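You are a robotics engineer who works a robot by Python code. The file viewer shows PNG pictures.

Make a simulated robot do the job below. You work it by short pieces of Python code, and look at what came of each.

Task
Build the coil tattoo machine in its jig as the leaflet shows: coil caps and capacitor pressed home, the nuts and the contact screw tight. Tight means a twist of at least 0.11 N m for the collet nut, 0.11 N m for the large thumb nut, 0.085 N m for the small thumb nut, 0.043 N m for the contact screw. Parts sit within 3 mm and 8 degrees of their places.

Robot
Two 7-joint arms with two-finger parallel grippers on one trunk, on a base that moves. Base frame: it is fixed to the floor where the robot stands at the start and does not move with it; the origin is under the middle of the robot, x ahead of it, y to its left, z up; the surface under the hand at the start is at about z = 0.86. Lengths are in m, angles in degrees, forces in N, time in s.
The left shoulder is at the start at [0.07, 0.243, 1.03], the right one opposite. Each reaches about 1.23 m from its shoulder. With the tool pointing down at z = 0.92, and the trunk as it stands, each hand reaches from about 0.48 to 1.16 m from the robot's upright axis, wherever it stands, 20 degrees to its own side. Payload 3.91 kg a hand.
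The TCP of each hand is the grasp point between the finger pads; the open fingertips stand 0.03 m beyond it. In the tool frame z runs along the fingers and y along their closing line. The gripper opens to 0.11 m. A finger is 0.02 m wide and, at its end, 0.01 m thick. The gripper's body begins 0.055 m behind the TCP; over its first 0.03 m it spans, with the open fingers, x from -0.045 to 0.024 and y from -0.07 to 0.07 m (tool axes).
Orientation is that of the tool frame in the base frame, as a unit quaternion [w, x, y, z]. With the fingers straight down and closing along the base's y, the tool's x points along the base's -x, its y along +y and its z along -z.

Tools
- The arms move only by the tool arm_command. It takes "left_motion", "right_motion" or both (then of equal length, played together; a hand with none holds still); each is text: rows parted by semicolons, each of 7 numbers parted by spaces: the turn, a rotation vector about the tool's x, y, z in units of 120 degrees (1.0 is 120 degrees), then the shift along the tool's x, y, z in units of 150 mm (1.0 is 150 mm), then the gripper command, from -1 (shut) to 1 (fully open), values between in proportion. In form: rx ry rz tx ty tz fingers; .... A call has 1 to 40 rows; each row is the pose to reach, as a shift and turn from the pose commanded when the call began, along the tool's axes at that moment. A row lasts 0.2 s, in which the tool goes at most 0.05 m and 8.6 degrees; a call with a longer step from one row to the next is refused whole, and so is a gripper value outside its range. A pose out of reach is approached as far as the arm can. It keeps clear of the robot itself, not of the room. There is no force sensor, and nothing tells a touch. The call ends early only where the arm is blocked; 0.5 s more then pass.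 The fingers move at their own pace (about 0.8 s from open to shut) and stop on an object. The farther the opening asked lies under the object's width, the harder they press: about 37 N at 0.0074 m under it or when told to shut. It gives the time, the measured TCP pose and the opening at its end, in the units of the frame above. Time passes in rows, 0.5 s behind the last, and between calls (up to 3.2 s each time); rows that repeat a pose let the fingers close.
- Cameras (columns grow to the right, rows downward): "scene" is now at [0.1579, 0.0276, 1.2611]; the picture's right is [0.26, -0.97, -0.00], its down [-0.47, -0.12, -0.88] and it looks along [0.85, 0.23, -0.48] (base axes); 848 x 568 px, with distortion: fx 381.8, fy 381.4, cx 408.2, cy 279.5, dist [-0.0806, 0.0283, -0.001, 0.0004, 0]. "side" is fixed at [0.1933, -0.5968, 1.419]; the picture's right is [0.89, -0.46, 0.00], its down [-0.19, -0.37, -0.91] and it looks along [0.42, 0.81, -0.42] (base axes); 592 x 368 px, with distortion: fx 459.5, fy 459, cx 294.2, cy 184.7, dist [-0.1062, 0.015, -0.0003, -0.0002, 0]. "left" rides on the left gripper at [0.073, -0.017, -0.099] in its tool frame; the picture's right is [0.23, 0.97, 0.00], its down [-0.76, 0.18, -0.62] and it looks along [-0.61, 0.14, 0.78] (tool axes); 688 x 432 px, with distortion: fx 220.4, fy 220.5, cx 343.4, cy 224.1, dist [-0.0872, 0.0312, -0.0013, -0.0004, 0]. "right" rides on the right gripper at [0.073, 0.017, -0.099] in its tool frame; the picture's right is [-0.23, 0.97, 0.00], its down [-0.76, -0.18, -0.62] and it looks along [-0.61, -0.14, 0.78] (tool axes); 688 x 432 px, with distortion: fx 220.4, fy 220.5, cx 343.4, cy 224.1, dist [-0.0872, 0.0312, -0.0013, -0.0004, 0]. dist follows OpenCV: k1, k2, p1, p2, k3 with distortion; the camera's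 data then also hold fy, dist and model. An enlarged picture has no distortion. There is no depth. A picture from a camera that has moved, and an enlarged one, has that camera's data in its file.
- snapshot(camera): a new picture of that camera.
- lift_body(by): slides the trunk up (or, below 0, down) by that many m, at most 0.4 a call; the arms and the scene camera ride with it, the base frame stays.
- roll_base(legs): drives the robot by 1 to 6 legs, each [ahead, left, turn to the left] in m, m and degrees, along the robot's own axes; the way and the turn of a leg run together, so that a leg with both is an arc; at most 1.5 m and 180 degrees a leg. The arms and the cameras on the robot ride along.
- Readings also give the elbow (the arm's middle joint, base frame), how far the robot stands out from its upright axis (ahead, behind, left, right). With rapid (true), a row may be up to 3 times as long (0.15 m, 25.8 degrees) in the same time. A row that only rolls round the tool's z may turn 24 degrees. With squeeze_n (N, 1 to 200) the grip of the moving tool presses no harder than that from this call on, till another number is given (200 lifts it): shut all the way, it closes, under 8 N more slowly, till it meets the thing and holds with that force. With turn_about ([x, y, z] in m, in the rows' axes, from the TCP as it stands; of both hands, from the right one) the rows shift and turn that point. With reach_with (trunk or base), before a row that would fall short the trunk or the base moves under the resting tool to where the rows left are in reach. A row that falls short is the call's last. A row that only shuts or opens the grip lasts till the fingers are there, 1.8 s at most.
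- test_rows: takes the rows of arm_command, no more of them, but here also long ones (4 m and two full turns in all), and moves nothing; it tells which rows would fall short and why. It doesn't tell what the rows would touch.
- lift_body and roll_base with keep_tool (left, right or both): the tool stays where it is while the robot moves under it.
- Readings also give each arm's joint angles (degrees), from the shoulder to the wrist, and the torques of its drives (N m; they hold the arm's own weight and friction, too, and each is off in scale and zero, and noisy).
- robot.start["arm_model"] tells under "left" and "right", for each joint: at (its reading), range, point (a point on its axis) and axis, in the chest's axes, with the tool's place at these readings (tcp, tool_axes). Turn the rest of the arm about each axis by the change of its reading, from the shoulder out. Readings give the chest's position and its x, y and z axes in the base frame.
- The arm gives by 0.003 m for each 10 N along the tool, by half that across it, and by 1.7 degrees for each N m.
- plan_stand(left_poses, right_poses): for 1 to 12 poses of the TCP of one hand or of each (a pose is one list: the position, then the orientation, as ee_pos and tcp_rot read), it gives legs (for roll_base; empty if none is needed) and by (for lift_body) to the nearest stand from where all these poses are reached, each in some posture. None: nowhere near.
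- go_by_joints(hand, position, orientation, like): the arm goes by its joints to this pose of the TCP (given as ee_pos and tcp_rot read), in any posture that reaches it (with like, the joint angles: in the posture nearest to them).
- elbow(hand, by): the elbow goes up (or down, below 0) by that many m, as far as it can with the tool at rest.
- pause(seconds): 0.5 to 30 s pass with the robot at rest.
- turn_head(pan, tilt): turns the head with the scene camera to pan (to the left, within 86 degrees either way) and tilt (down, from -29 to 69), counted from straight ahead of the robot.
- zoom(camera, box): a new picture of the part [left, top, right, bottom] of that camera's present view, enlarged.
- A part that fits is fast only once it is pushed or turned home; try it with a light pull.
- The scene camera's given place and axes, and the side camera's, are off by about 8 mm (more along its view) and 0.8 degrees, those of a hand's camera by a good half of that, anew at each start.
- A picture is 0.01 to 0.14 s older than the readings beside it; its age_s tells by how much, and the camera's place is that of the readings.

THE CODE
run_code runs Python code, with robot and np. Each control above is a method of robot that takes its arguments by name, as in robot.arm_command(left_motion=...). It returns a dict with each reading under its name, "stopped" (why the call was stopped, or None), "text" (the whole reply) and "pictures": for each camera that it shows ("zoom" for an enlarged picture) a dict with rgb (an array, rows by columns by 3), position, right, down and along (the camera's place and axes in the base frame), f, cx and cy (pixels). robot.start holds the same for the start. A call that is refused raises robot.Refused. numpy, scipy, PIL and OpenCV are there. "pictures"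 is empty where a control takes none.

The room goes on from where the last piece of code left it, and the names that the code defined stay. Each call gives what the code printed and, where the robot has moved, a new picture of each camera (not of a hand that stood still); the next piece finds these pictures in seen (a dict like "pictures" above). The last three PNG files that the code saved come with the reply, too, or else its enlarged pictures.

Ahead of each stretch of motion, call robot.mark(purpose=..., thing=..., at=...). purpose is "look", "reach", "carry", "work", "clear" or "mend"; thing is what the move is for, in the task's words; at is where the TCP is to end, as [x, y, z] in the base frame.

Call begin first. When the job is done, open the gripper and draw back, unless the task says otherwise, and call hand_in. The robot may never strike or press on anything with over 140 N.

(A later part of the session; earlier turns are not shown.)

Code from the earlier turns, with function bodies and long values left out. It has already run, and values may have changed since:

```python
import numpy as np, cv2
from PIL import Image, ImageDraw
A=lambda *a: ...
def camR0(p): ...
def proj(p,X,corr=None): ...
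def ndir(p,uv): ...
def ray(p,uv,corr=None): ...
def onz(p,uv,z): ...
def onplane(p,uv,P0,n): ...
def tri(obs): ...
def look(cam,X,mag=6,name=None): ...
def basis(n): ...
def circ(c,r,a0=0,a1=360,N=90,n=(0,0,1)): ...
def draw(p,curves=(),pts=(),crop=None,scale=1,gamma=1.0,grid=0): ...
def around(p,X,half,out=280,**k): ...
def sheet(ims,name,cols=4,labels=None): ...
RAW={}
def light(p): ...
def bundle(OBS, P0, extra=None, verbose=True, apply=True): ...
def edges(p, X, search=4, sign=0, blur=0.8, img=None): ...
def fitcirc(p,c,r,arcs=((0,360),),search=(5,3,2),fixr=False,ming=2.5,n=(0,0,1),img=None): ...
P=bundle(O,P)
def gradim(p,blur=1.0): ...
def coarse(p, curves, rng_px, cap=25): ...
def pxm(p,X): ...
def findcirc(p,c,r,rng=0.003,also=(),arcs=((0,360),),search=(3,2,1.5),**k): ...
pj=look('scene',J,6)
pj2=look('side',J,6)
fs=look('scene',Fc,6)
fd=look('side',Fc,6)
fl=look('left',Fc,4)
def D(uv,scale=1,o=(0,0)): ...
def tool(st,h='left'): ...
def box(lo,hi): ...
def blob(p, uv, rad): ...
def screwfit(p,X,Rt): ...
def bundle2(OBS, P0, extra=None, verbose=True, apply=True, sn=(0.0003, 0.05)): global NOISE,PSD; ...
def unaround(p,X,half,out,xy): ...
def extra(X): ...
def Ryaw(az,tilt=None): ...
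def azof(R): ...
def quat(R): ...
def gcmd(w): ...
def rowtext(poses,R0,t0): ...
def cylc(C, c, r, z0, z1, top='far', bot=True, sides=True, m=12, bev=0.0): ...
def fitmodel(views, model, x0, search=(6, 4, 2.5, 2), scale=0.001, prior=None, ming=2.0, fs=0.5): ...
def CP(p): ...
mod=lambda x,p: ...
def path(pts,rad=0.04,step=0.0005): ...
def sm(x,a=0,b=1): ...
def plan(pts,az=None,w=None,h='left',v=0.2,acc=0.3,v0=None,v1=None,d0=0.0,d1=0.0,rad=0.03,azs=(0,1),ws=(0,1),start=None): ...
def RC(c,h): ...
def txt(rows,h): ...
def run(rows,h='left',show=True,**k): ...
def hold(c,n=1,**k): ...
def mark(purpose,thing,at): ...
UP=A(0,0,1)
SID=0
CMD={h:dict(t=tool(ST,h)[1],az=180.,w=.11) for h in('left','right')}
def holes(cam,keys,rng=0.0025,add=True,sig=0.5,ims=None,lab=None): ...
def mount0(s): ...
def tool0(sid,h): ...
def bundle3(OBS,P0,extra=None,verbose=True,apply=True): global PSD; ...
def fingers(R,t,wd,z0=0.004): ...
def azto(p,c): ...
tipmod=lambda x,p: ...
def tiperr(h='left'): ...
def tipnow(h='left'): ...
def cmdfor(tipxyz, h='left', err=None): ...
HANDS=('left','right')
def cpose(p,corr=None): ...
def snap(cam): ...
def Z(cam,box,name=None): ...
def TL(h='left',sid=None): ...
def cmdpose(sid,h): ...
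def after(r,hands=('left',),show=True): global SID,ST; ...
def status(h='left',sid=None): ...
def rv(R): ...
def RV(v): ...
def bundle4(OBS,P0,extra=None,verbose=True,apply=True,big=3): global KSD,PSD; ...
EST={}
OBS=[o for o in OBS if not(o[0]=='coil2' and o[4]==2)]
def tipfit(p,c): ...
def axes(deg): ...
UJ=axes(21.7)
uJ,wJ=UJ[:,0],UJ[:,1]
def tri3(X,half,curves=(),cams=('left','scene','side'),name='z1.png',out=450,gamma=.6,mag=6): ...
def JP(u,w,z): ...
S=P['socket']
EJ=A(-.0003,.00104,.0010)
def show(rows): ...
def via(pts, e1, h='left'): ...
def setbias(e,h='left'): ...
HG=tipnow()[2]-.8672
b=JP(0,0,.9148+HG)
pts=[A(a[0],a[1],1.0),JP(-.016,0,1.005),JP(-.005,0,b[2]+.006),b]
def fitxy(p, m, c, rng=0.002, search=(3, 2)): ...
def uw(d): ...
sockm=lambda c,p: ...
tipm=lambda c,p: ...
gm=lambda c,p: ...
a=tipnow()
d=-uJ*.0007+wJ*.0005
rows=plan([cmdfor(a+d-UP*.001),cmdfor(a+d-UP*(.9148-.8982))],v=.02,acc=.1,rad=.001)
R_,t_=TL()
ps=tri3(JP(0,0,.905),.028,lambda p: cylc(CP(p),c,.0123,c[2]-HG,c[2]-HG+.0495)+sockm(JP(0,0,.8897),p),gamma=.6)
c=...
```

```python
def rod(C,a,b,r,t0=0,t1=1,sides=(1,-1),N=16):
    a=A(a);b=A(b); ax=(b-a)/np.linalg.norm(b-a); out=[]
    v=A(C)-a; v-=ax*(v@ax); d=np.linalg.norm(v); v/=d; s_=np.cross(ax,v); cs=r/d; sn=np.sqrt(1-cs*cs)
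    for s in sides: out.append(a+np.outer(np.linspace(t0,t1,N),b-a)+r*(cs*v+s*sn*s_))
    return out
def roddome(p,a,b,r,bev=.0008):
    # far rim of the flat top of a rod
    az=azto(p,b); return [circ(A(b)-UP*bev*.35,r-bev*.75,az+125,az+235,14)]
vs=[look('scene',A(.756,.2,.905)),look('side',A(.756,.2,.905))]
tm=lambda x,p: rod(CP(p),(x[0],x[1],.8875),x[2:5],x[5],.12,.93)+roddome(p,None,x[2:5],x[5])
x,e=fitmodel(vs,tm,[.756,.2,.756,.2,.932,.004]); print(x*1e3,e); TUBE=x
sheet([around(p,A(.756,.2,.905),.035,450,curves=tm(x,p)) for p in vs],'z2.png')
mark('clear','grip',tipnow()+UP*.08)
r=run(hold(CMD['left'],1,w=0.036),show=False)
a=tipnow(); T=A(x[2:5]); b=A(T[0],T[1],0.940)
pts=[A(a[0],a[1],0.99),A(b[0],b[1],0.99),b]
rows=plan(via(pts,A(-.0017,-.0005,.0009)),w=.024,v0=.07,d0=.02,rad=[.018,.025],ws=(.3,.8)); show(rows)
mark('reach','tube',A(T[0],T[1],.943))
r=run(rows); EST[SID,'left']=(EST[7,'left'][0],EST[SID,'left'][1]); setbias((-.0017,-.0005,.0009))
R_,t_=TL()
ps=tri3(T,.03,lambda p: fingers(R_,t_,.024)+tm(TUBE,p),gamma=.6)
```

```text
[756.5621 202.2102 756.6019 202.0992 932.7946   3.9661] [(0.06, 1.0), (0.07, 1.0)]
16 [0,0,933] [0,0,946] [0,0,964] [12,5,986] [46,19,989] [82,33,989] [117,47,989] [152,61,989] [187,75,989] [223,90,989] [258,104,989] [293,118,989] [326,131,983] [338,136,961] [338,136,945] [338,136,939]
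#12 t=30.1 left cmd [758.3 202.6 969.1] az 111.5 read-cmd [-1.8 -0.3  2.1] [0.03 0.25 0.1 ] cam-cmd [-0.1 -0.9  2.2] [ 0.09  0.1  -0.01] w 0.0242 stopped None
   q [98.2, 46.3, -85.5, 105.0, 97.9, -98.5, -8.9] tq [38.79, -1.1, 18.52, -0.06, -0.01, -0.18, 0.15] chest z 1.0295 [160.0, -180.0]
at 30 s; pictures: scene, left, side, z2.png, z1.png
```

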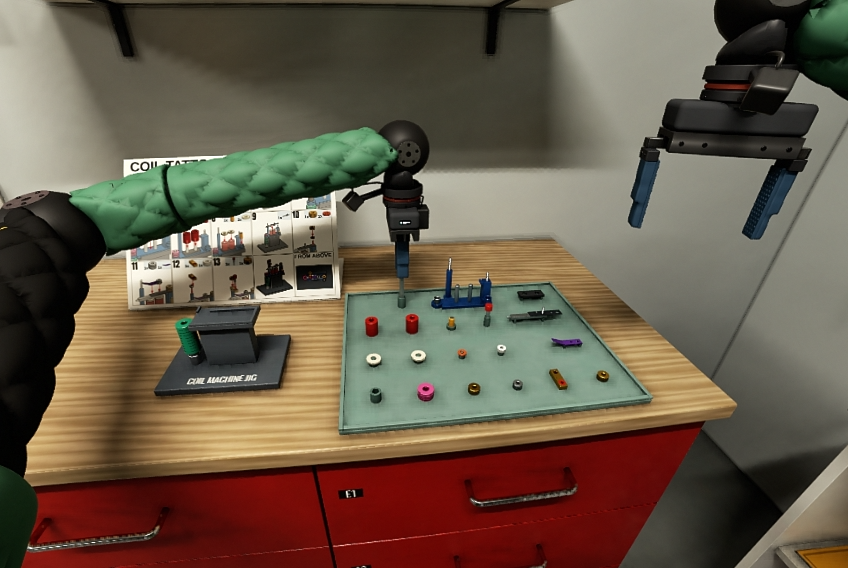

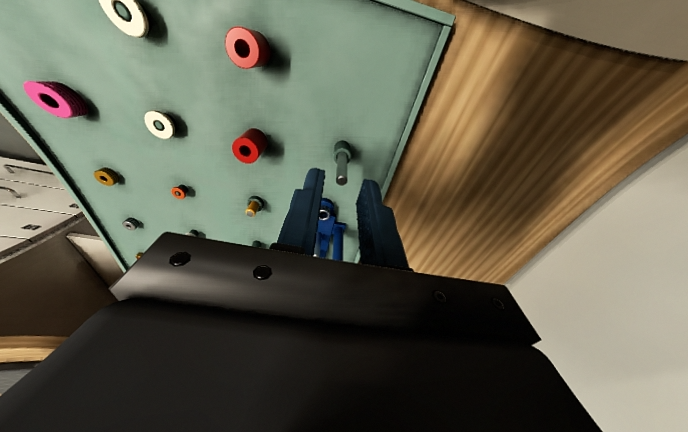

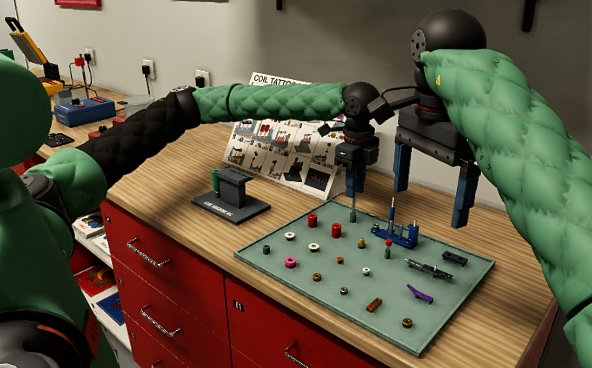

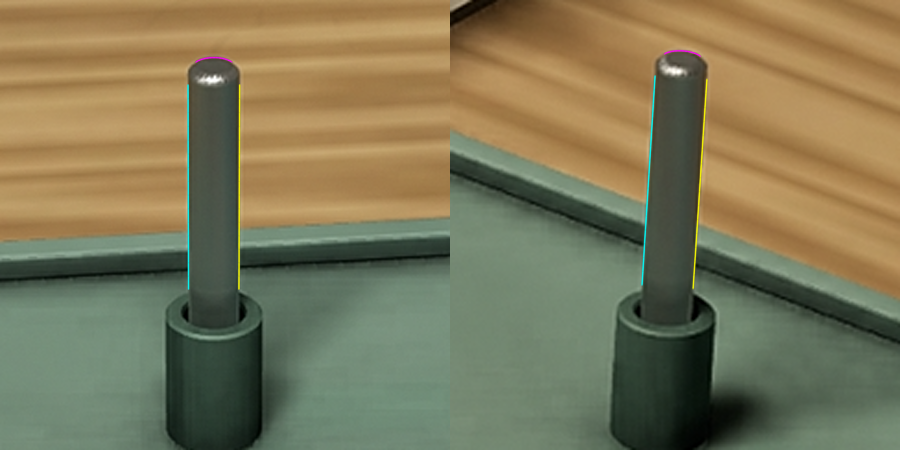

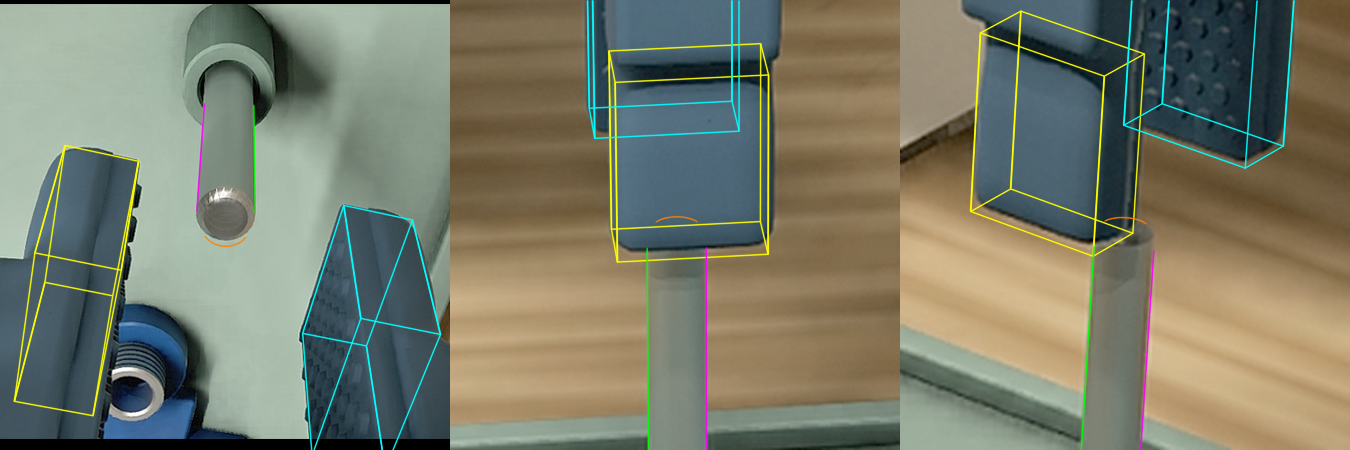

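```python
holes('left',['pink','cap2','coil1','coil2','brass1','washer','capac','grey'],rng=.003)
old=dict(P); P.update(bundle4(OBS,P,extra)); status(); print('shift',(P['coil2']-old['coil2'])*1e3,(P['socket']-old['socket'])*1e3)
x,e=fitmodel(vs,tm,TUBE); TUBE=x; T=A(x[2:5]); print(x*1e3)
tg=A(T[0],T[1],0.9150)
rows=plan([cmdfor(tg)],w=.020,v=.07,acc=.2); rows+=hold(rows[-1],1,w=0.0)
r=run(rows,squeeze_n=15)
R_,t_=TL()
ps=tri3(T-UP*.02,.03,lambda p: fingers(R_,t_,r['left_grip_width'])+tm(TUBE,p),gamma=.6)
# the grip on the jig
vg=[look(c,JP(0,0,.93)) for c in('scene','side')]
sheet([around(p,JP(0,0,.93),.04,500,gamma=.6) for p in vg],'z2.png')
```

```text
left pink [0.55 1.37 0.  ] 4.54 0.08 
left cap2 [0.31 1.17 0.  ] 4.35 0.06 
left coil1 [0.32 0.68 0.  ] 4.55 0.05 
left coil2 [-0.02  1.05  0.  ] 4.55 0.1 
left brass1 [0.11 1.37 0.  ] 2.85 0.11 
left washer [0.02 1.36 0.  ] 2.96 0.17 
left capac [-0.35  1.2   0.  ] 3.78 0.2 
left grey [0.06 1.26 0.  ] 2.33 0.14 
scene rot [-0.08  0.   -0.32] t [-3.9 -8.8 -3.3] sd [0.07 0.06 0.04] [0.7 0.8 0.8] rms 0.41
side rot [-0.48 -0.44 -0.17] t [ 1.5 -0.3  4.3] sd [0.05 0.06 0.07] [1.1 1.  1.5] rms 0.47
left rot [-0.33 -0.27 -0.  ] t [2.  2.2 0. ] sd [0.08 0.05 0.04] [0.1 0.2 0.3] rms 0.29
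right rot [-0.14  0.61 -0.64] t [-4.2 -1.1 -3.4] sd [0.09 0.05 0.04] [0.1 0.2 0.3] rms 0.61
   #12 est left tip [756.86 201.74 941.29] tcp err [-1.36 -0.91  2.19] deg [0.11 0.15 0.06] tip err [-1.44 -0.86  2.19]
shift [ 0.0728  0.0547 -0.02  ] [-0.0341  0.012   0.0395]
[756.641  202.2669 756.6888 202.1653 932.7745   3.967 ]
#13 t=32.1 left cmd [758.1 203.  942.8] az 111.5 read-cmd [-0.7 -1.7  2.8] [0.  0.  0.1] cam-cmd [-0.8 -0.1  2.4] [-0.01  0.03 -0.  ] w 0.0071 stopped None
   q [96.4, 46.7, -85.8, 105.9, 96.2, -97.0, -8.8] tq [39.18, -1.94, 18.24, -0.1, -0.11, -0.17, 0.19] chest z 1.0295 [160.0, -180.0]
at 32 s; pictures: scene, left, side, z1.png, z2.png
```

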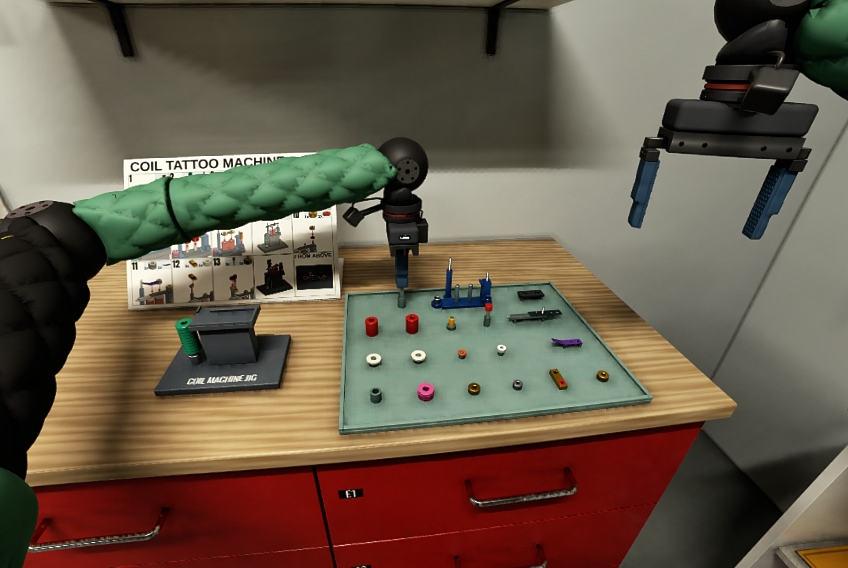

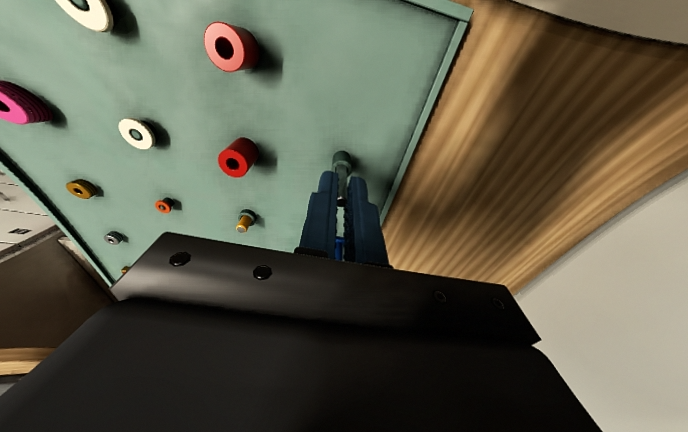

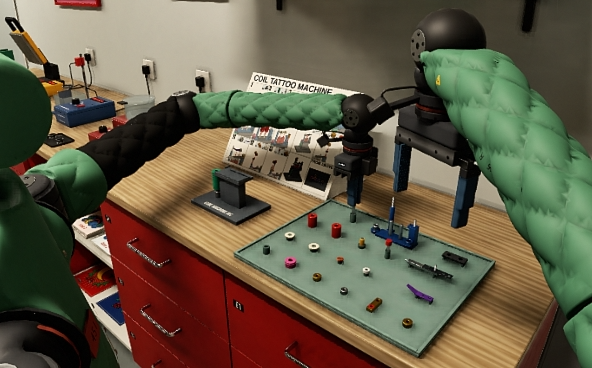

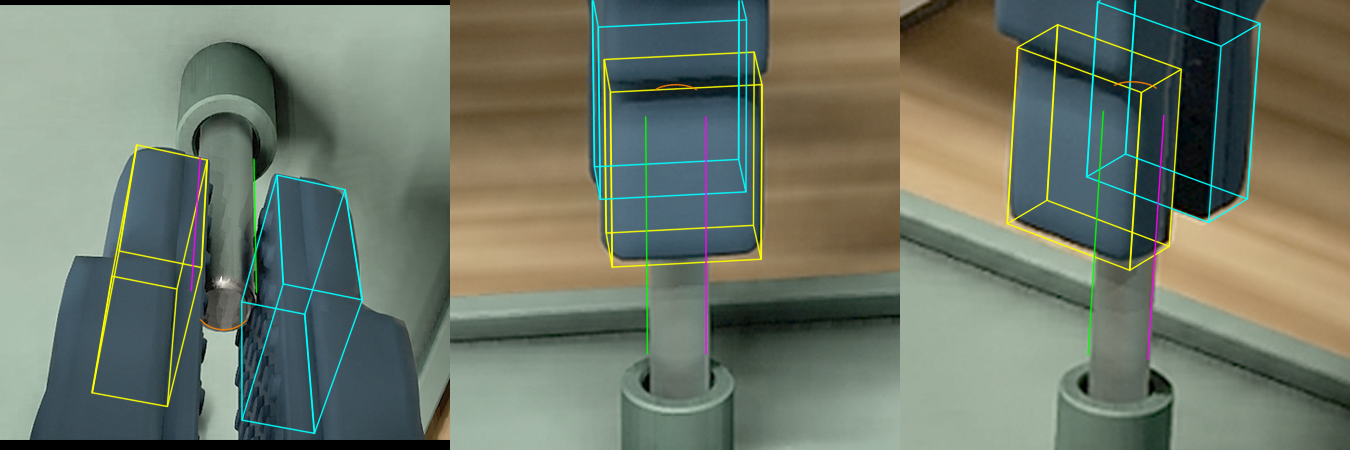

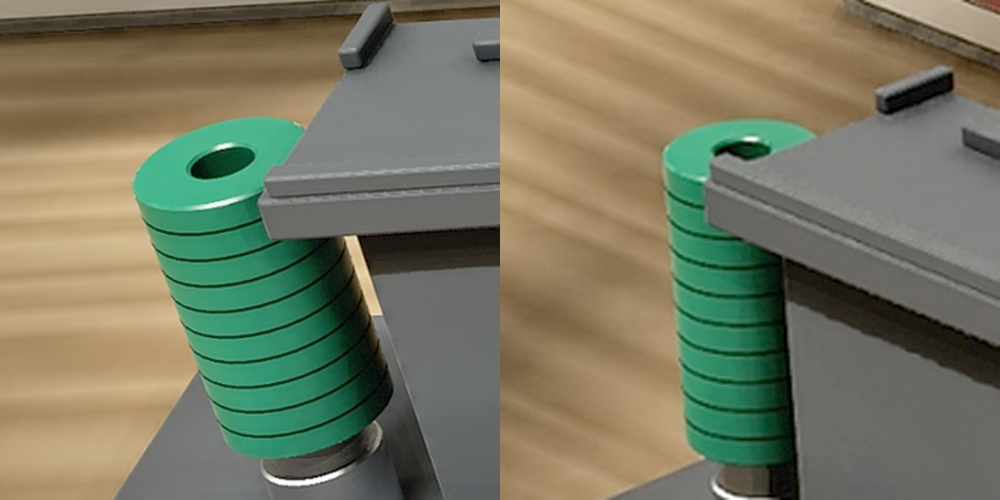

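```python
def seg(a,b,N=16,m=.08): return A(a)+np.outer(np.linspace(m,1-m,N),A(b)-A(a))
JN=['x','y','yaw','zt','u0','u1','w0','w1','th','rh','nw0','nw1','fw0','fw1','eu0','eu1','zb','bu0','bu1','bw0','bw1','pu0','pu1','pw0','pw1']
J0=dict(x=S[0],y=S[1],yaw=.0217,zt=.9524,u0=.0144,u1=.1062,w0=-.0186,w1=.029,th=.006,rh=.004,nw0=-.018,nw1=-.0155,fw0=.0163,fw1=.019,eu0=.1025,eu1=.1055,zb=.8733,bu0=-.04,bu1=.14,bw0=-.06,bw1=.06,pu0=.02,pu1=.10,pw0=-.013,pw1=.013)
pb=[look('scene',JP(.05,0,.89),2.6),look('side',JP(.05,0,.89),5)]
for nm,uv in {'NL':((73,500),(89,210)),'NR':((707,449),(334,329)),'FR':((762,213),(515,237))}.items(): pass
for p in pb: print(p['f'])
def jl(J,pts):
    U=axes(J['yaw']*1e3); return np.asarray(pts)@U.T+A(J['x'],J['y'],0)
cv=[jl(J0,box((J0['u0'],J0['w0'],J0['zt']-.006),(J0['u1'],J0['w1'],J0['zt']))),jl(J0,box((J0['bu0'],J0['bw0'],J0['zb']-.01),(J0['bu1'],J0['bw1'],J0['zb']))),jl(J0,box((J0['pu0'],J0['pw0'],J0['zb']),(J0['pu1'],J0['pw1'],J0['zt']-.006)))]
Image.fromarray(draw(pb[0],cv,gamma=.55,grid=50,scale=1.5)).save('z1.png'); Image.fromarray(draw(pb[1],cv,gamma=.55,grid=50,scale=2)).save('z2.png')
```

```text
1064.4
2517.0
at 32 s; pictures: z1.png, z2.png
```

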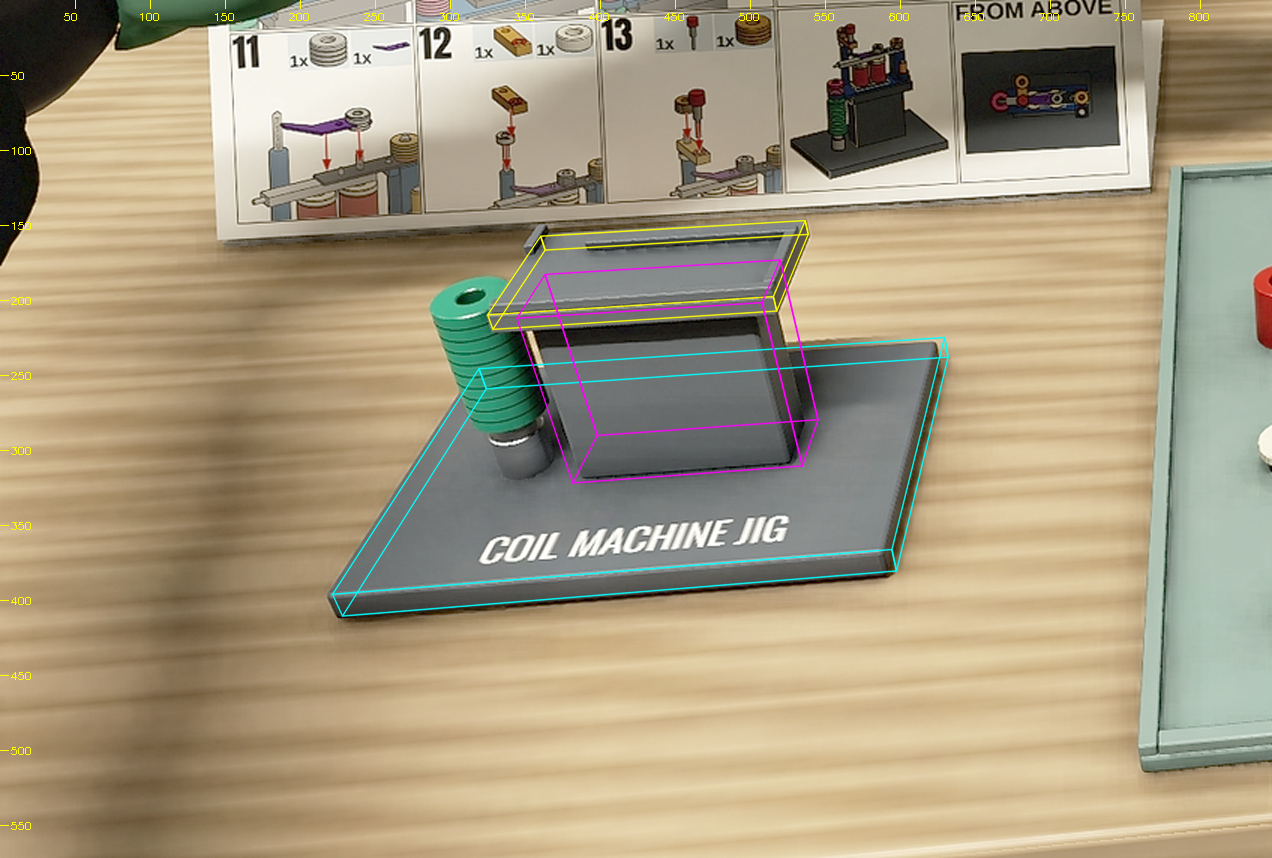

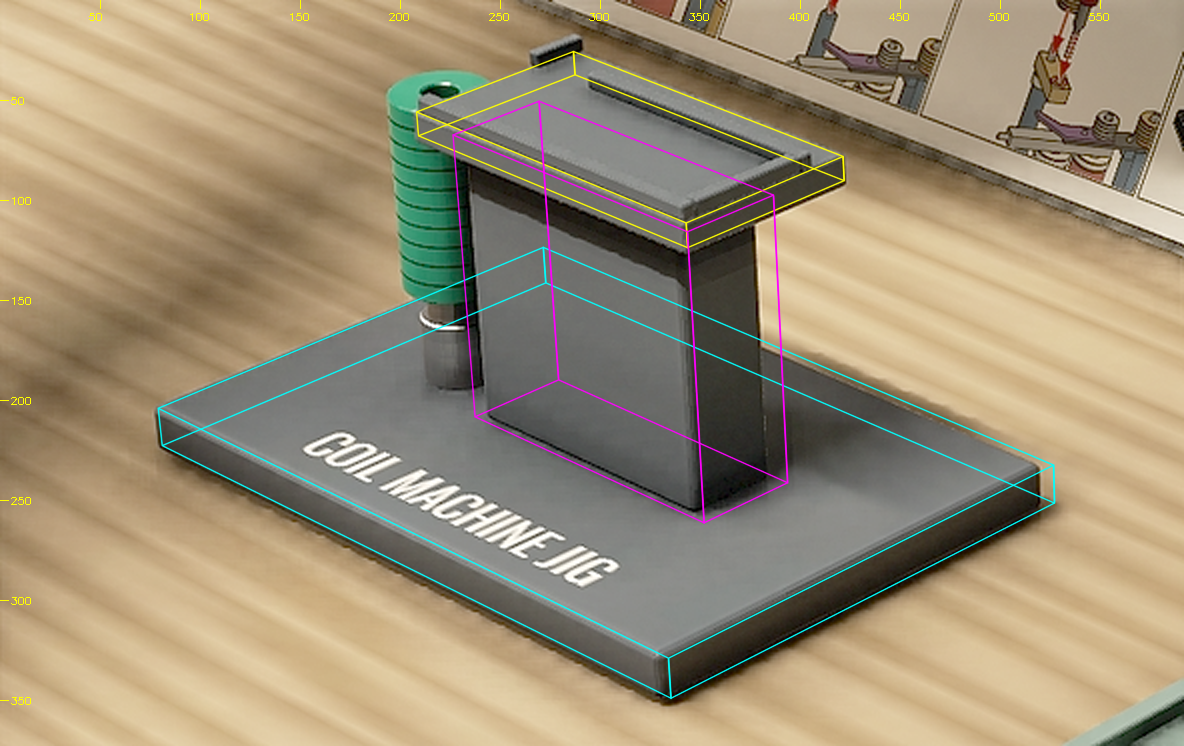

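```python
J0.update(bu0=-.041,bu1=.139,bw0=-.0605,bw1=.0585,pu0=.023,pu1=.097,pw0=-.011,pw1=.011,zb=.8730)
def jigcurves(J,p,part):
    g=lambda a,b,N=16,m=.08: jl(J,seg(a,b,N,m)); c=[]; cam=p['cam']; zt,zb=J['zt'],J['zb']; zr=zt+J['rh']
    if part=='base':
        c+=[g((J['bu0'],J['bw0'],zb),(J['bu0'],0.01,zb)),g((.11,J['bw1'],zb),(J['bu1'],J['bw1'],zb),10),g((J['bu0'],J['bw0'],zb-.01),(J['bu1'],J['bw0'],zb-.01),30),g((J['bu1'],J['bw0'],zb-.01),(J['bu1'],J['bw1'],zb-.01),24)]
        c+=[g((J['pu1'],J['pw1'],.91),(J['pu1'],J['pw1'],.925),8),g((J['pu0'],J['pw0'],zb),(J['pu1'],J['pw0'],zb))]
    else:
        c+=[g((J['u0'],-.012,zt),(J['u0'],.012,zt)),g((.024,J['w1'],zt),(J['u1'],J['w1'],zt),24),g((J['u0'],J['w0'],zt-J['th']),(J['u1'],J['w0'],zt-J['th']),30),g((J['u1'],J['w0'],zt-J['th']),(J['u1'],J['w1'],zt-J['th']))]
        c+=[g((.036,J['fw0'],zt),(.085,J['fw0'],zt),24)]
    return c
free=['x','y','yaw','zt','u0','u1','w0','w1','th','fw0','zb','bu0','bu1','bw0','bw1','pu1','pw0','pw1']
free=free[2:]
parts={id(pb[0]):'base',id(pb[1]):'base',id(pj):'top',id(pj2):'top'}
jm=lambda x,p: jigcurves(dict(J0,**dict(zip(free,x))),p,parts[id(p)])
x,e=fitmodel(pb+[pj,pj2],jm,[J0[k] for k in free],search=(4,3,2,1.5),prior=[.002]*len(free)); JG=dict(J0,**dict(zip(free,x))); print({k:round(JG[k]*1e3,2) for k in free},e)
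Image.fromarray(draw(pj,jm(x,pj),gamma=.55,scale=2,crop=(170,170,700,400))).save('z1.png'); Image.fromarray(draw(pj2,jm(x,pj2),gamma=.55,scale=3,crop=(160,100,460,270))).save('z2.png')
gt=lambda x,p: [circ(A(x[0],x[1],x[2]-.0005),.00444,*((0,360,50) if p['cam']=='scene' else (azto(p,x)+110,azto(p,x)+250,20)))]+rod(CP(p),(x[3],x[4],x[2]-.0495),x[:3],.0123,.05,.7 if p['cam']=='scene' else .95,sides=(-1,))+([circ(x[:3]-UP*.0005,.0123,azto(p,x)+150,azto(p,x)+260,20)])+[circ((x[3],x[4],x[2]-.0492),.0121,azto(p,x)-80,azto(p,x)+(80 if p['cam']=='scene' else 15),20)]
x,e=fitmodel(vg,gt,[S[0],S[1],.9473,S[0],S[1]],search=(5,3,2)); print(x*1e3,uw(x[:3]-S),uw(A(x[3],x[4],0)-S),e); GT=x
sheet([around(p,JP(0,0,.925),.036,500,gamma=.6,curves=gt(x,p)) for p in vg],'z3.png')
```

```text
{'yaw': np.float64(21.63), 'zt': np.float64(952.75), 'u0': np.float64(14.55), 'u1': np.float64(106.57), 'w0': np.float64(-19.22), 'w1': np.float64(29.41), 'th': np.float64(7.43), 'fw0': np.float64(16.02), 'zb': np.float64(869.47), 'bu0': np.float64(-44.74), 'bu1': np.float64(138.5), 'bw0': np.float64(-59.13), 'bw1': np.float64(63.21), 'pu1': np.float64(95.81), 'pw0': np.float64(-7.05), 'pw1': np.float64(10.84)} [(0.22, 1.0), (0.25, 1.0), (0.12, 1.0), (0.14, 1.0)]
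[506.6125 464.7703 948.3852 506.0501 463.9484] [ 1.07 -1.06 59.03] [   1.62   -1.88 -889.35] [(0.34, 1.0), (0.39, 1.0)]
at 32 s; pictures: z1.png, z2.png, z3.png
```

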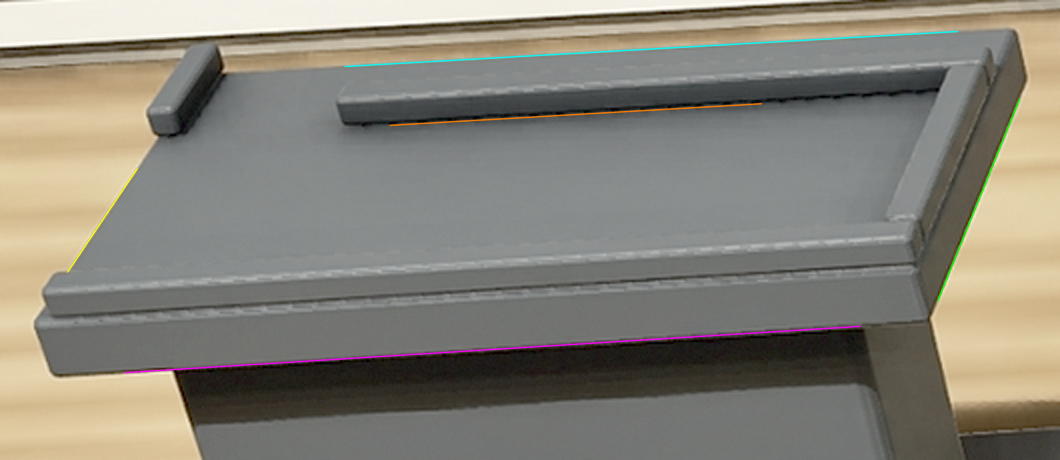

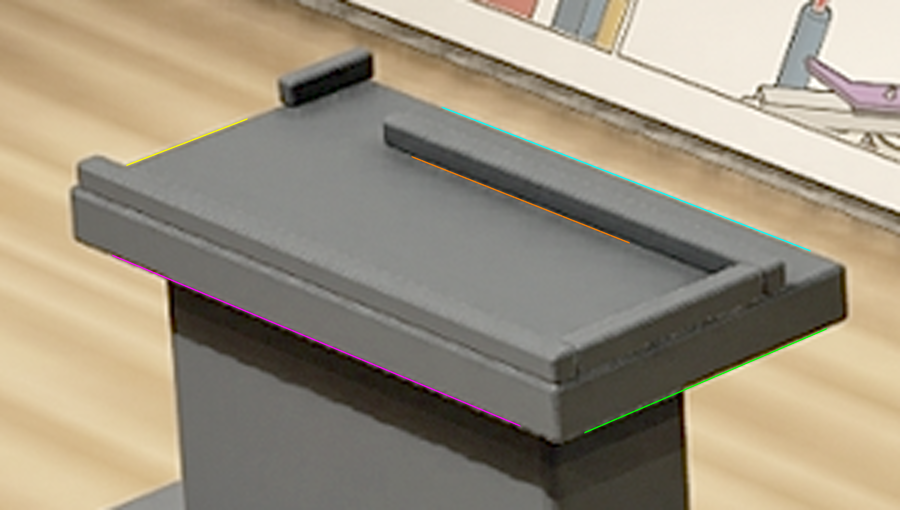

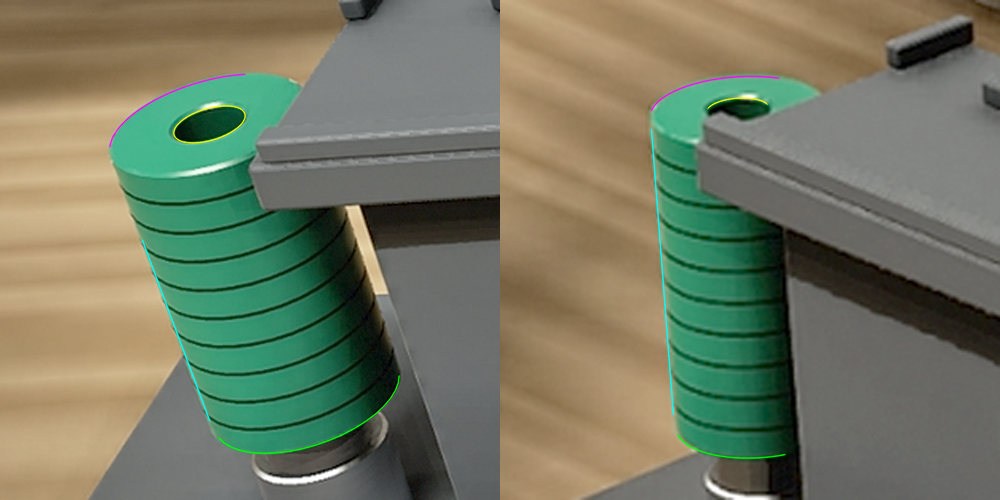

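```python
lib10=r'''
def fit2(p,curves,rng=.002,search=(3,2,1.5),floor=5e-5,ming=2.0):
    # shift of a rigid set of curves across the line of sight of picture p, with its information matrix
    c=np.vstack(curves).mean(0); v=c-CP(p); v/=np.linalg.norm(v); R=cpose(p)[0]; e1=np.cross(R[:,1],v); e1/=np.linalg.norm(e1); B=np.column_stack([e1,np.cross(v,e1)])
    Jp=np.column_stack([(proj(p,c+B[:,i]*1e-4)-proj(p,c))/1e-4 for i in(0,1)]); x=np.zeros(2)
    if rng:
        sh,_=coarse(p,curves,rng*pxm(p,c)); x=np.linalg.solve(Jp,sh)
    for sr in search:
        Es=[];Ns=[];Us=[]
        for X in curves:
            X=X+B@x; E,g=edges(p,X,sr); uv=proj(p,X); tg=np.gradient(uv,axis=0); tg/=np.linalg.norm(tg,axis=1,keepdims=True)+1e-12; m=g>ming
            Es.append(E[m]);Us.append(uv[m]);Ns.append(np.column_stack([tg[:,1],-tg[:,0]])[m])
        E,U,N=np.vstack(Es),np.vstack(Us),np.vstack(Ns); b=((E-U)*N).sum(1); Am=N@Jp; d=np.zeros(2); w=np.ones(len(b)); s=max(.5,pxm(p,c)*8e-5)
        for it in range(8):
            Hm=Am.T@(Am*w[:,None])+np.eye(2)*(1/.002)**2; d=np.linalg.solve(Hm,Am.T@(w*b)-x*(1/.002)**2); r=b-Am@d; w=1/(1+(r/s)**2)
        x=x+d
    rms=np.sqrt((w*r*r).sum()/w.sum()); Hm=Am.T@(Am*w[:,None])/len(b)*6/max(rms,.25)**2
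    C=np.linalg.inv(Hm+np.eye(2)*1e2)+np.eye(2)*floor**2
    return dict(d=B@x,B=B,x=x,C=C,rms=rms,inl=w.sum()/sum(len(X) for X in curves),cv=[X+B@x for X in curves])
def rel(ps,hm,tm,X,half=.02,name='z1.png',rng=.002,gamma=.6,prior=.002,out=450):
    # how the held thing (model hm) stands off its supposed place, taken against the fixed thing (model tm)
    Hs=np.eye(3)/prior**2; g=np.zeros(3); ims=[]; L=[]
    for cam,p in ps.items():
        ch,ct=hm(p),tm(p); a=fit2(p,ch,rng) if len(ch) else None; b=fit2(p,ct,rng) if len(ct) else None
        ims.append(around(p,X,half,out,gamma=gamma,curves=(a['cv'] if a else [])+(b['cv'] if b else [])))
        if a and b:
            B=a['B']; y=a['x']-B.T@b['d']; T=B.T@b['B']; W=np.linalg.inv(a['C']+T@b['C']@T.T); Hs+=B@W@B.T; g+=B@W@y; L.append((cam,B,y,W,a,b))
    d=np.linalg.solve(Hs,g); sd=np.sqrt(np.diag(UJ.T@np.linalg.inv(Hs)@UJ))
    for cam,B,y,W,a,b in L: print(f'  {cam}: held',(a['x']*1e3).round(2),'rms %.2f inl %.2f'%(a['rms'],a['inl']),'fixed',(b['x']*1e3).round(2),'rms %.2f inl %.2f'%(b['rms'],b['inl']),'resid',((y-B.T@d)*1e3).round(2),'sd',(np.sqrt(np.diag(np.linalg.inv(W)))*1e3).round(2))
    print('  rel (u,w,z)',uw(d),'sd',(sd*1e3).round(2)); sheet(ims,name,3); return d
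def views(X,half=.02,cams=('left','scene','side')):
    return {cam:look(cam,X,6 if cam not in HANDS else min(6,max(1.5,RAW[cam]['rgb'].shape[0]/(2.1*half*pxm(RAW[cam],X))))) for cam in cams}
def arrive(e,rot=(0,.1,0),h='left'):
    EST[SID,h]=(RV(np.radians(rot))@RC(CMD[h],h),EST[SID,h][1]); setbias(e,h)
'''
open('lib10.py','w').write(lib10); exec(lib10)
UJ=axes(21.6); uJ,wJ=UJ[:,0],UJ[:,1]
GB=A(.5069,.4652,.9480)   # top of the grip's bore
HT=tipnow()[2]-.8676; EJ=A(-.0004,.0001,.0015)
a=tipnow(); b=A(GB[0],GB[1],GB[2]+.0035+HT)
pts=[A(a[0],a[1],0.95),A(a[0],a[1],1.025)-uJ*.04,A(b[0],b[1],1.025),b]
rows=plan(via(pts,EJ),v0=.05,d0=.022,v1=.06,d1=.015,rad=[.008,.03,.018]); show(rows)
mark('carry','tube',A(GB[0],GB[1],.9118+HT+.03))
r=run(rows); arrive(EJ)
Hb=tipnow()-UP*HT
ps=views(GB+UP*.008,.025)
def hm(p): return rod(CP(p),Hb,Hb+UP*.025,.00397,.08,1)+[circ(Hb+UP*.0003,.0034,azto(p,Hb)-55,azto(p,Hb)+55,14)]
def tmg(p):
    az=azto(p,GB)
    if p['cam']=='left': return [circ(GB-UP*.0005,.00444,az-70,az+70,24),circ(GB-UP*.0005,.0122,az+100,az+150,14),circ(GB-UP*.0005,.0122,az-150,az-100,14)]+rod(CP(p),GB-UP*.015,GB,.0123)
    if p['cam']=='scene': return [circ(GB-UP*.0005,.00444,az-100,az+100,24),circ(GB-UP*.0005,.0123,az+210,az+265,14)]+rod(CP(p),GB-UP*.025,GB,.0123,sides=(-1,))
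    return [circ(GB-UP*.0005,.0123,az+210,az+265,14),circ(GB-UP*.0005,.0123,az+115,az+150,10)]+rod(CP(p),GB-UP*.025,GB,.0123,sides=(-1,))
d=rel(ps,hm,tmg,GB+UP*.008,.025)
```

```text
17 [337,136,918] [337,136,928] [337,136,938] [332,136,957] [318,136,984] [295,133,1013] [260,119,1022] [224,103,1023] [189,86,1023] [154,70,1023] [118,54,1023] [83,37,1023] [48,21,1023] [20,8,1022] [4,1,1014] [1,0,1003] [1,0,997]
#14 t=36.6 left cmd [ 507.3  465.1 1027.4] az 111.5 read-cmd [-2.  -1.8  0.3] [-0.06 -0.09  0.1 ] cam-cmd [-2.2 -1.4  0.7] [-0.08 -0.08 -0.04] w 0.0066 stopped None
   q [100.5, 85.3, -75.8, 128.9, 106.4, -108.1, -22.0] tq [13.59, -6.44, 14.65, -2.24, -0.08, -0.16, 0.22] chest z 1.0329 [150.0, -190.0]
  left: held [-0.18 -0.47] rms 0.24 inl 0.88 fixed [ 1.14 -0.51] rms 0.50 inl 0.60 resid [0.02 0.03] sd [0.08 0.1 ]
  scene: held [0.71 1.82] rms 0.30 inl 0.74 fixed [-0.11 -0.02] rms 0.29 inl 0.73 resid [-0.01 -0.08] sd [0.09 0.1 ]
  side: held [-0.29  1.93] rms 0.25 inl 0.80 fixed [-0.04 -0.26] rms 0.20 inl 0.86 resid [-0.07  0.18] sd [0.11 0.13]
  rel (u,w,z) [ 0.96 -1.17 -1.55] sd [0.07 0.07 0.09]
at 37 s; pictures: scene, left, side, z1.png
```

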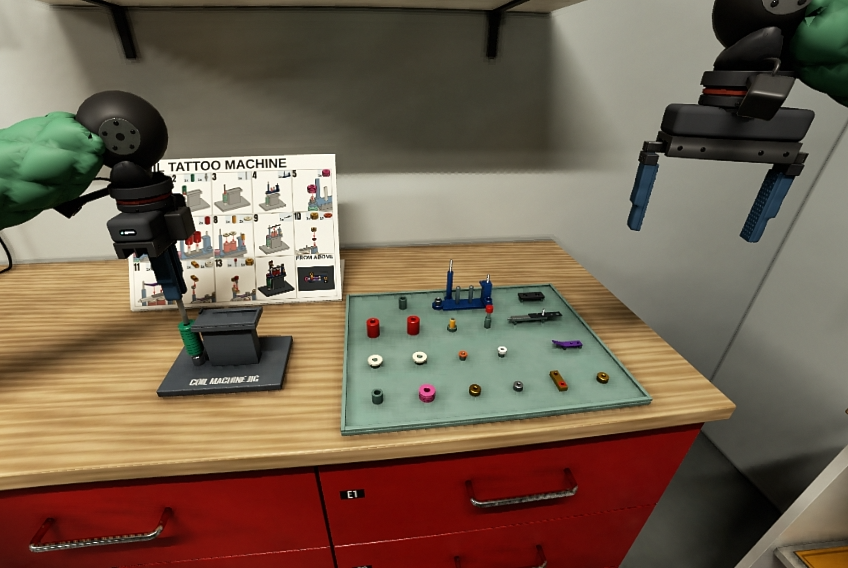

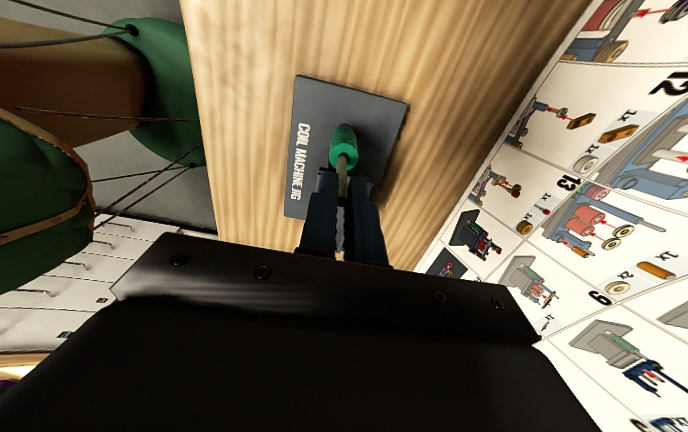

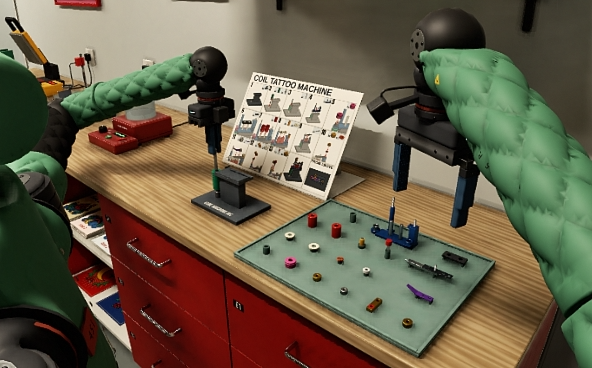

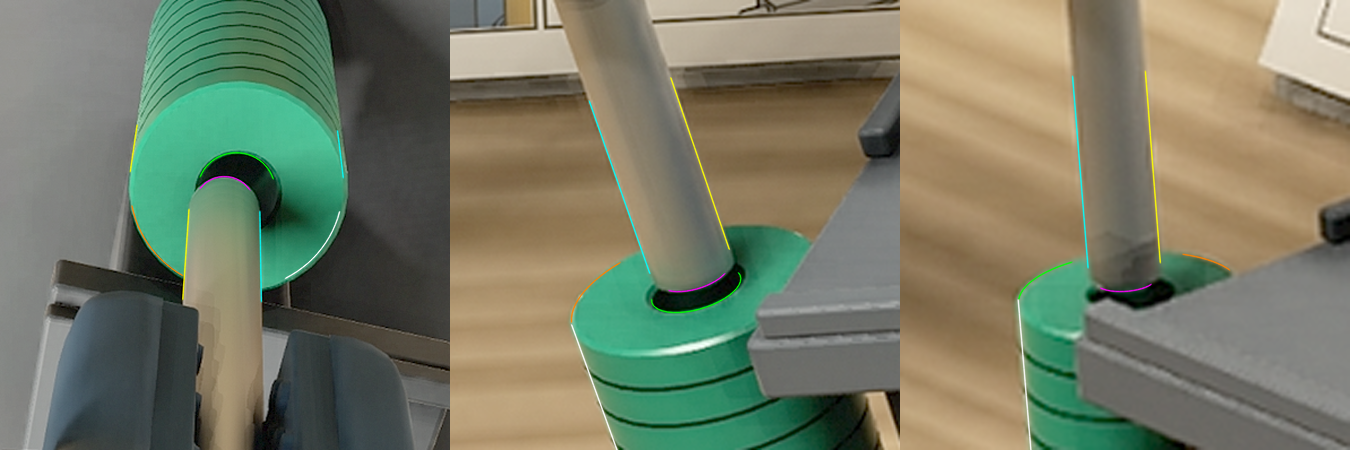

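```python
def shift_est(d,h='left'): R,t=EST[SID,h]; EST[SID,h]=(R,t+A(d))
def settle(tg,h='left',n=2,**k):
    # a small sideways step, then straight on to tg
    c=CMD[h]; t1=cmdfor(tg,h); mid=dict(c,t=A(t1[0],t1[1],c['t'][2]-k.pop('dz',0.0)))
    return hold(mid,n)+plan([t1],h=h,start=mid,**k)
shift_est(d); print('bias',tiperr()*1e3)
tg=A(GB[0],GB[1],.9122+HT)
rows=settle(tg,v=.04,acc=.1,v0=.012,d0=.006,v1=.015,d1=.004); show(rows)
r=run(rows)
R_,t_=TL()
ps=tri3(GB+UP*.012,.028,lambda p: fingers(R_,t_,.0066)+tmg(p),gamma=.6)
```

```text
bias [-1.1315 -1.2185 -0.0504]
11 [0,1,997] [0,1,997] [0,1,996] [0,1,994] [0,1,991] [0,1,986] [0,1,978] [0,1,971] [0,1,965] [0,1,961] [0,1,960]
#15 t=39.1 left cmd [508.  466.4 989.7] az 111.5 read-cmd [-0.  -0.9  3. ] [0.  0.  0.1] cam-cmd [-0.6 -1.3  1.8] [-0.06 -0.06  0.05] w 0.0066 stopped None
   q [97.4, 86.5, -77.1, 130.2, 103.4, -104.8, -22.9] tq [12.73, -4.31, 15.03, -1.62, -0.01, -0.13, 0.17] chest z 1.0329 [140.0, -190.0]
at 39 s; pictures: scene, left, side, z1.png
```

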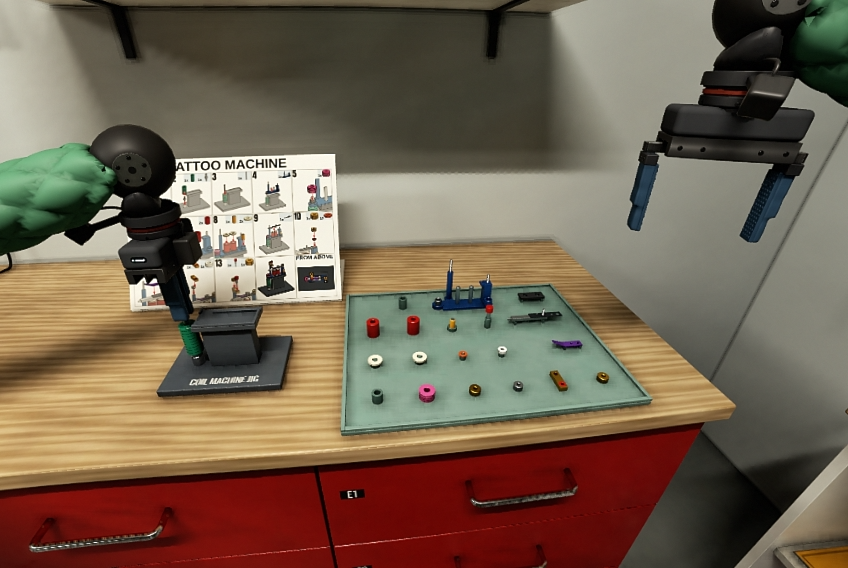

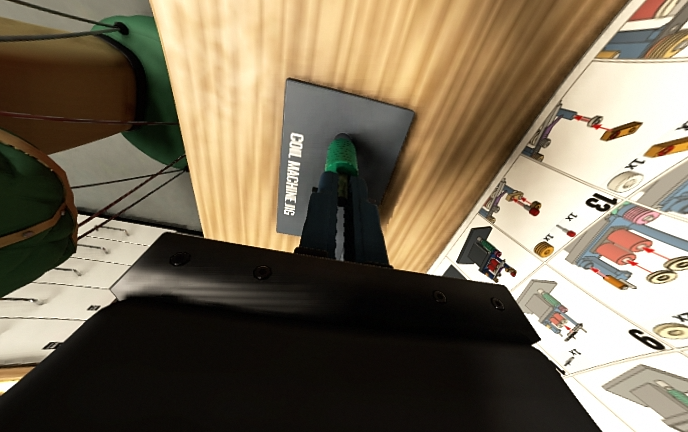

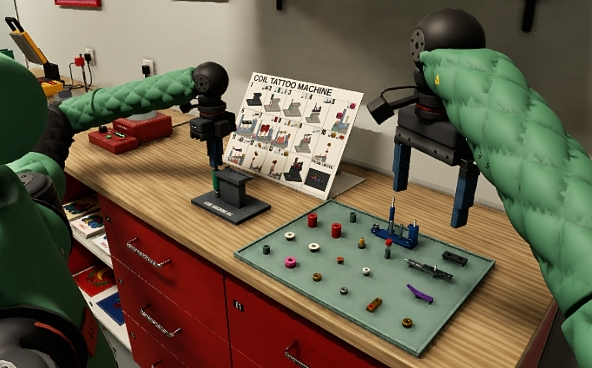

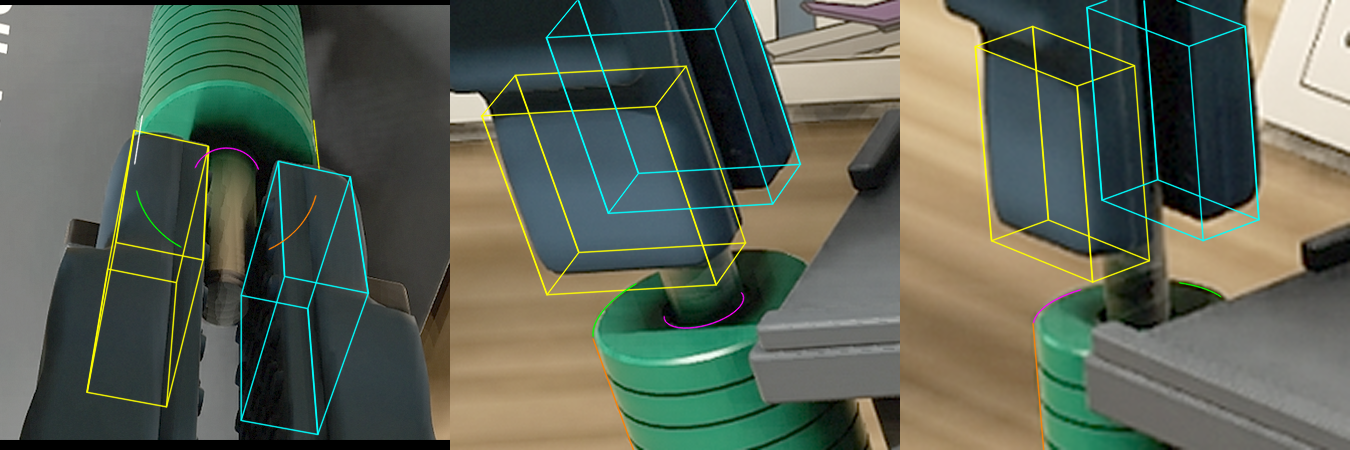

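```python
shift_est(UP*.0016)
FN=['x','y','z','yaw','c1','c2','zc','ru','rz','pu','pw','pz','sz']
F0_=dict(x=P['collet'][0],y=P['collet'][1],z=.8676,yaw=.0216,c1=.038,c2=.064,zc=.0435,ru=.095,rz=.067,pu=.026,pw=.022,pz=.0653,sz=.0905)
def fp(F,u,w,z): return A(F['x'],F['y'],F['z'])+axes(F['yaw']*1e3)@A(u,w,z)
def framec(F,p,parts=('col','c1','c2','rs','post','fs')):
    C=CP(p); c=[]
    if 'col' in parts: c+=[circ(fp(F,0,0,.0171),.00455,N=40)]
    for k in('c1','c2'):
        if k in parts: c+=rod(C,fp(F,F[k],0,.012),fp(F,F[k],0,F['zc']),.004,0,.92)+roddome(p,None,fp(F,F[k],0,F['zc']),.004)
    if 'rs' in parts: c+=rod(C,fp(F,F['ru'],0,.052),fp(F,F['ru'],0,F['rz']),.00245,0,.85,N=10)
    if 'post' in parts: c+=rod(C,fp(F,F['pu'],F['pw'],.03),fp(F,F['pu'],F['pw'],F['pz']),.0055,0,.95)
    if 'fs' in parts: c+=rod(C,fp(F,F['pu'],F['pw'],.068),fp(F,F['pu'],F['pw'],F['sz']),.00245,0,.9,N=12)
    return c
free=['x','y','yaw','c1','c2','zc','ru','pu','pw']
fm=lambda x,p: framec(dict(F0_,**dict(zip(free,x))),p)
x,e=fitmodel([fs,fd,fl],fm,[F0_[k] for k in free],search=(4,3,2,1.5),prior=[.003]*len(free)); FT=dict(F0_,**dict(zip(free,x))); print({k:round(float(FT[k])*1e3,2) for k in free},e)
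sheet([around(p,fp(FT,.05,0,.04),.065,500,gamma=.7,curves=fm(x,p)) for p in(fs,fd,fl)],'z2.png')
mark('clear','tube',tipnow()+UP*.07)
r=run(hold(CMD['left'],1,w=0.022),show=False)
a=tipnow(); C2=fp(FT,FT['c2'],0,FT['zc']); b=A(C2[0],C2[1],0.920); ET=A(-.0014,-.0008,.0017)
pts=[A(a[0],a[1],1.008),A(b[0],b[1],1.0),b]
rows=plan(via(pts,ET),w=.024,v0=.07,d0=.015,rad=[.02,.018]); show(rows)
mark('reach','frame',A(C2[0],C2[1],.9115))
r=run(rows); arrive(ET,(.05,.1,0))
R_,t_=TL()
ps=tri3(fp(FT,.05,0,.04),.06,lambda p: fingers(R_,t_,.024)+framec(FT,p),gamma=.6)
```

```text
{'x': 776.64, 'y': 137.19, 'yaw': 21.83, 'c1': 38.09, 'c2': 64.07, 'zc': 43.31, 'ru': 95.1, 'pu': 26.2, 'pw': 22.15} [(0.15, 1.0), (0.26, 1.0), (0.24, 1.0)]
19 [0,1,965] [0,1,979] [7,3,1000] [39,12,1006] [77,22,1005] [114,33,1004] [152,43,1004] [189,53,1003] [227,64,1003] [264,74,1002] [302,85,1001] [339,95,1001] [377,106,1000] [414,116,999] [451,126,997] [469,131,969] [469,131,941] [469,131,924] [469,131,918]
#17 t=44.8 left cmd [801.9  78.5 948.3] az 111.5 read-cmd [0.  0.6 2.3] [0.22 0.12 0.1 ] cam-cmd [-0.2  0.9  2.2] [0.17 0.07 0.09] w 0.0238 stopped None
   q [97.5, 33.2, -87.3, 96.4, 96.5, -96.0, -4.7] tq [43.52, -0.82, 18.65, 0.01, -0.1, -0.13, 0.17] chest z 1.0285 [160.0, -180.0]
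at 45 s; pictures: scene, left, side, z2.png, z1.png
```

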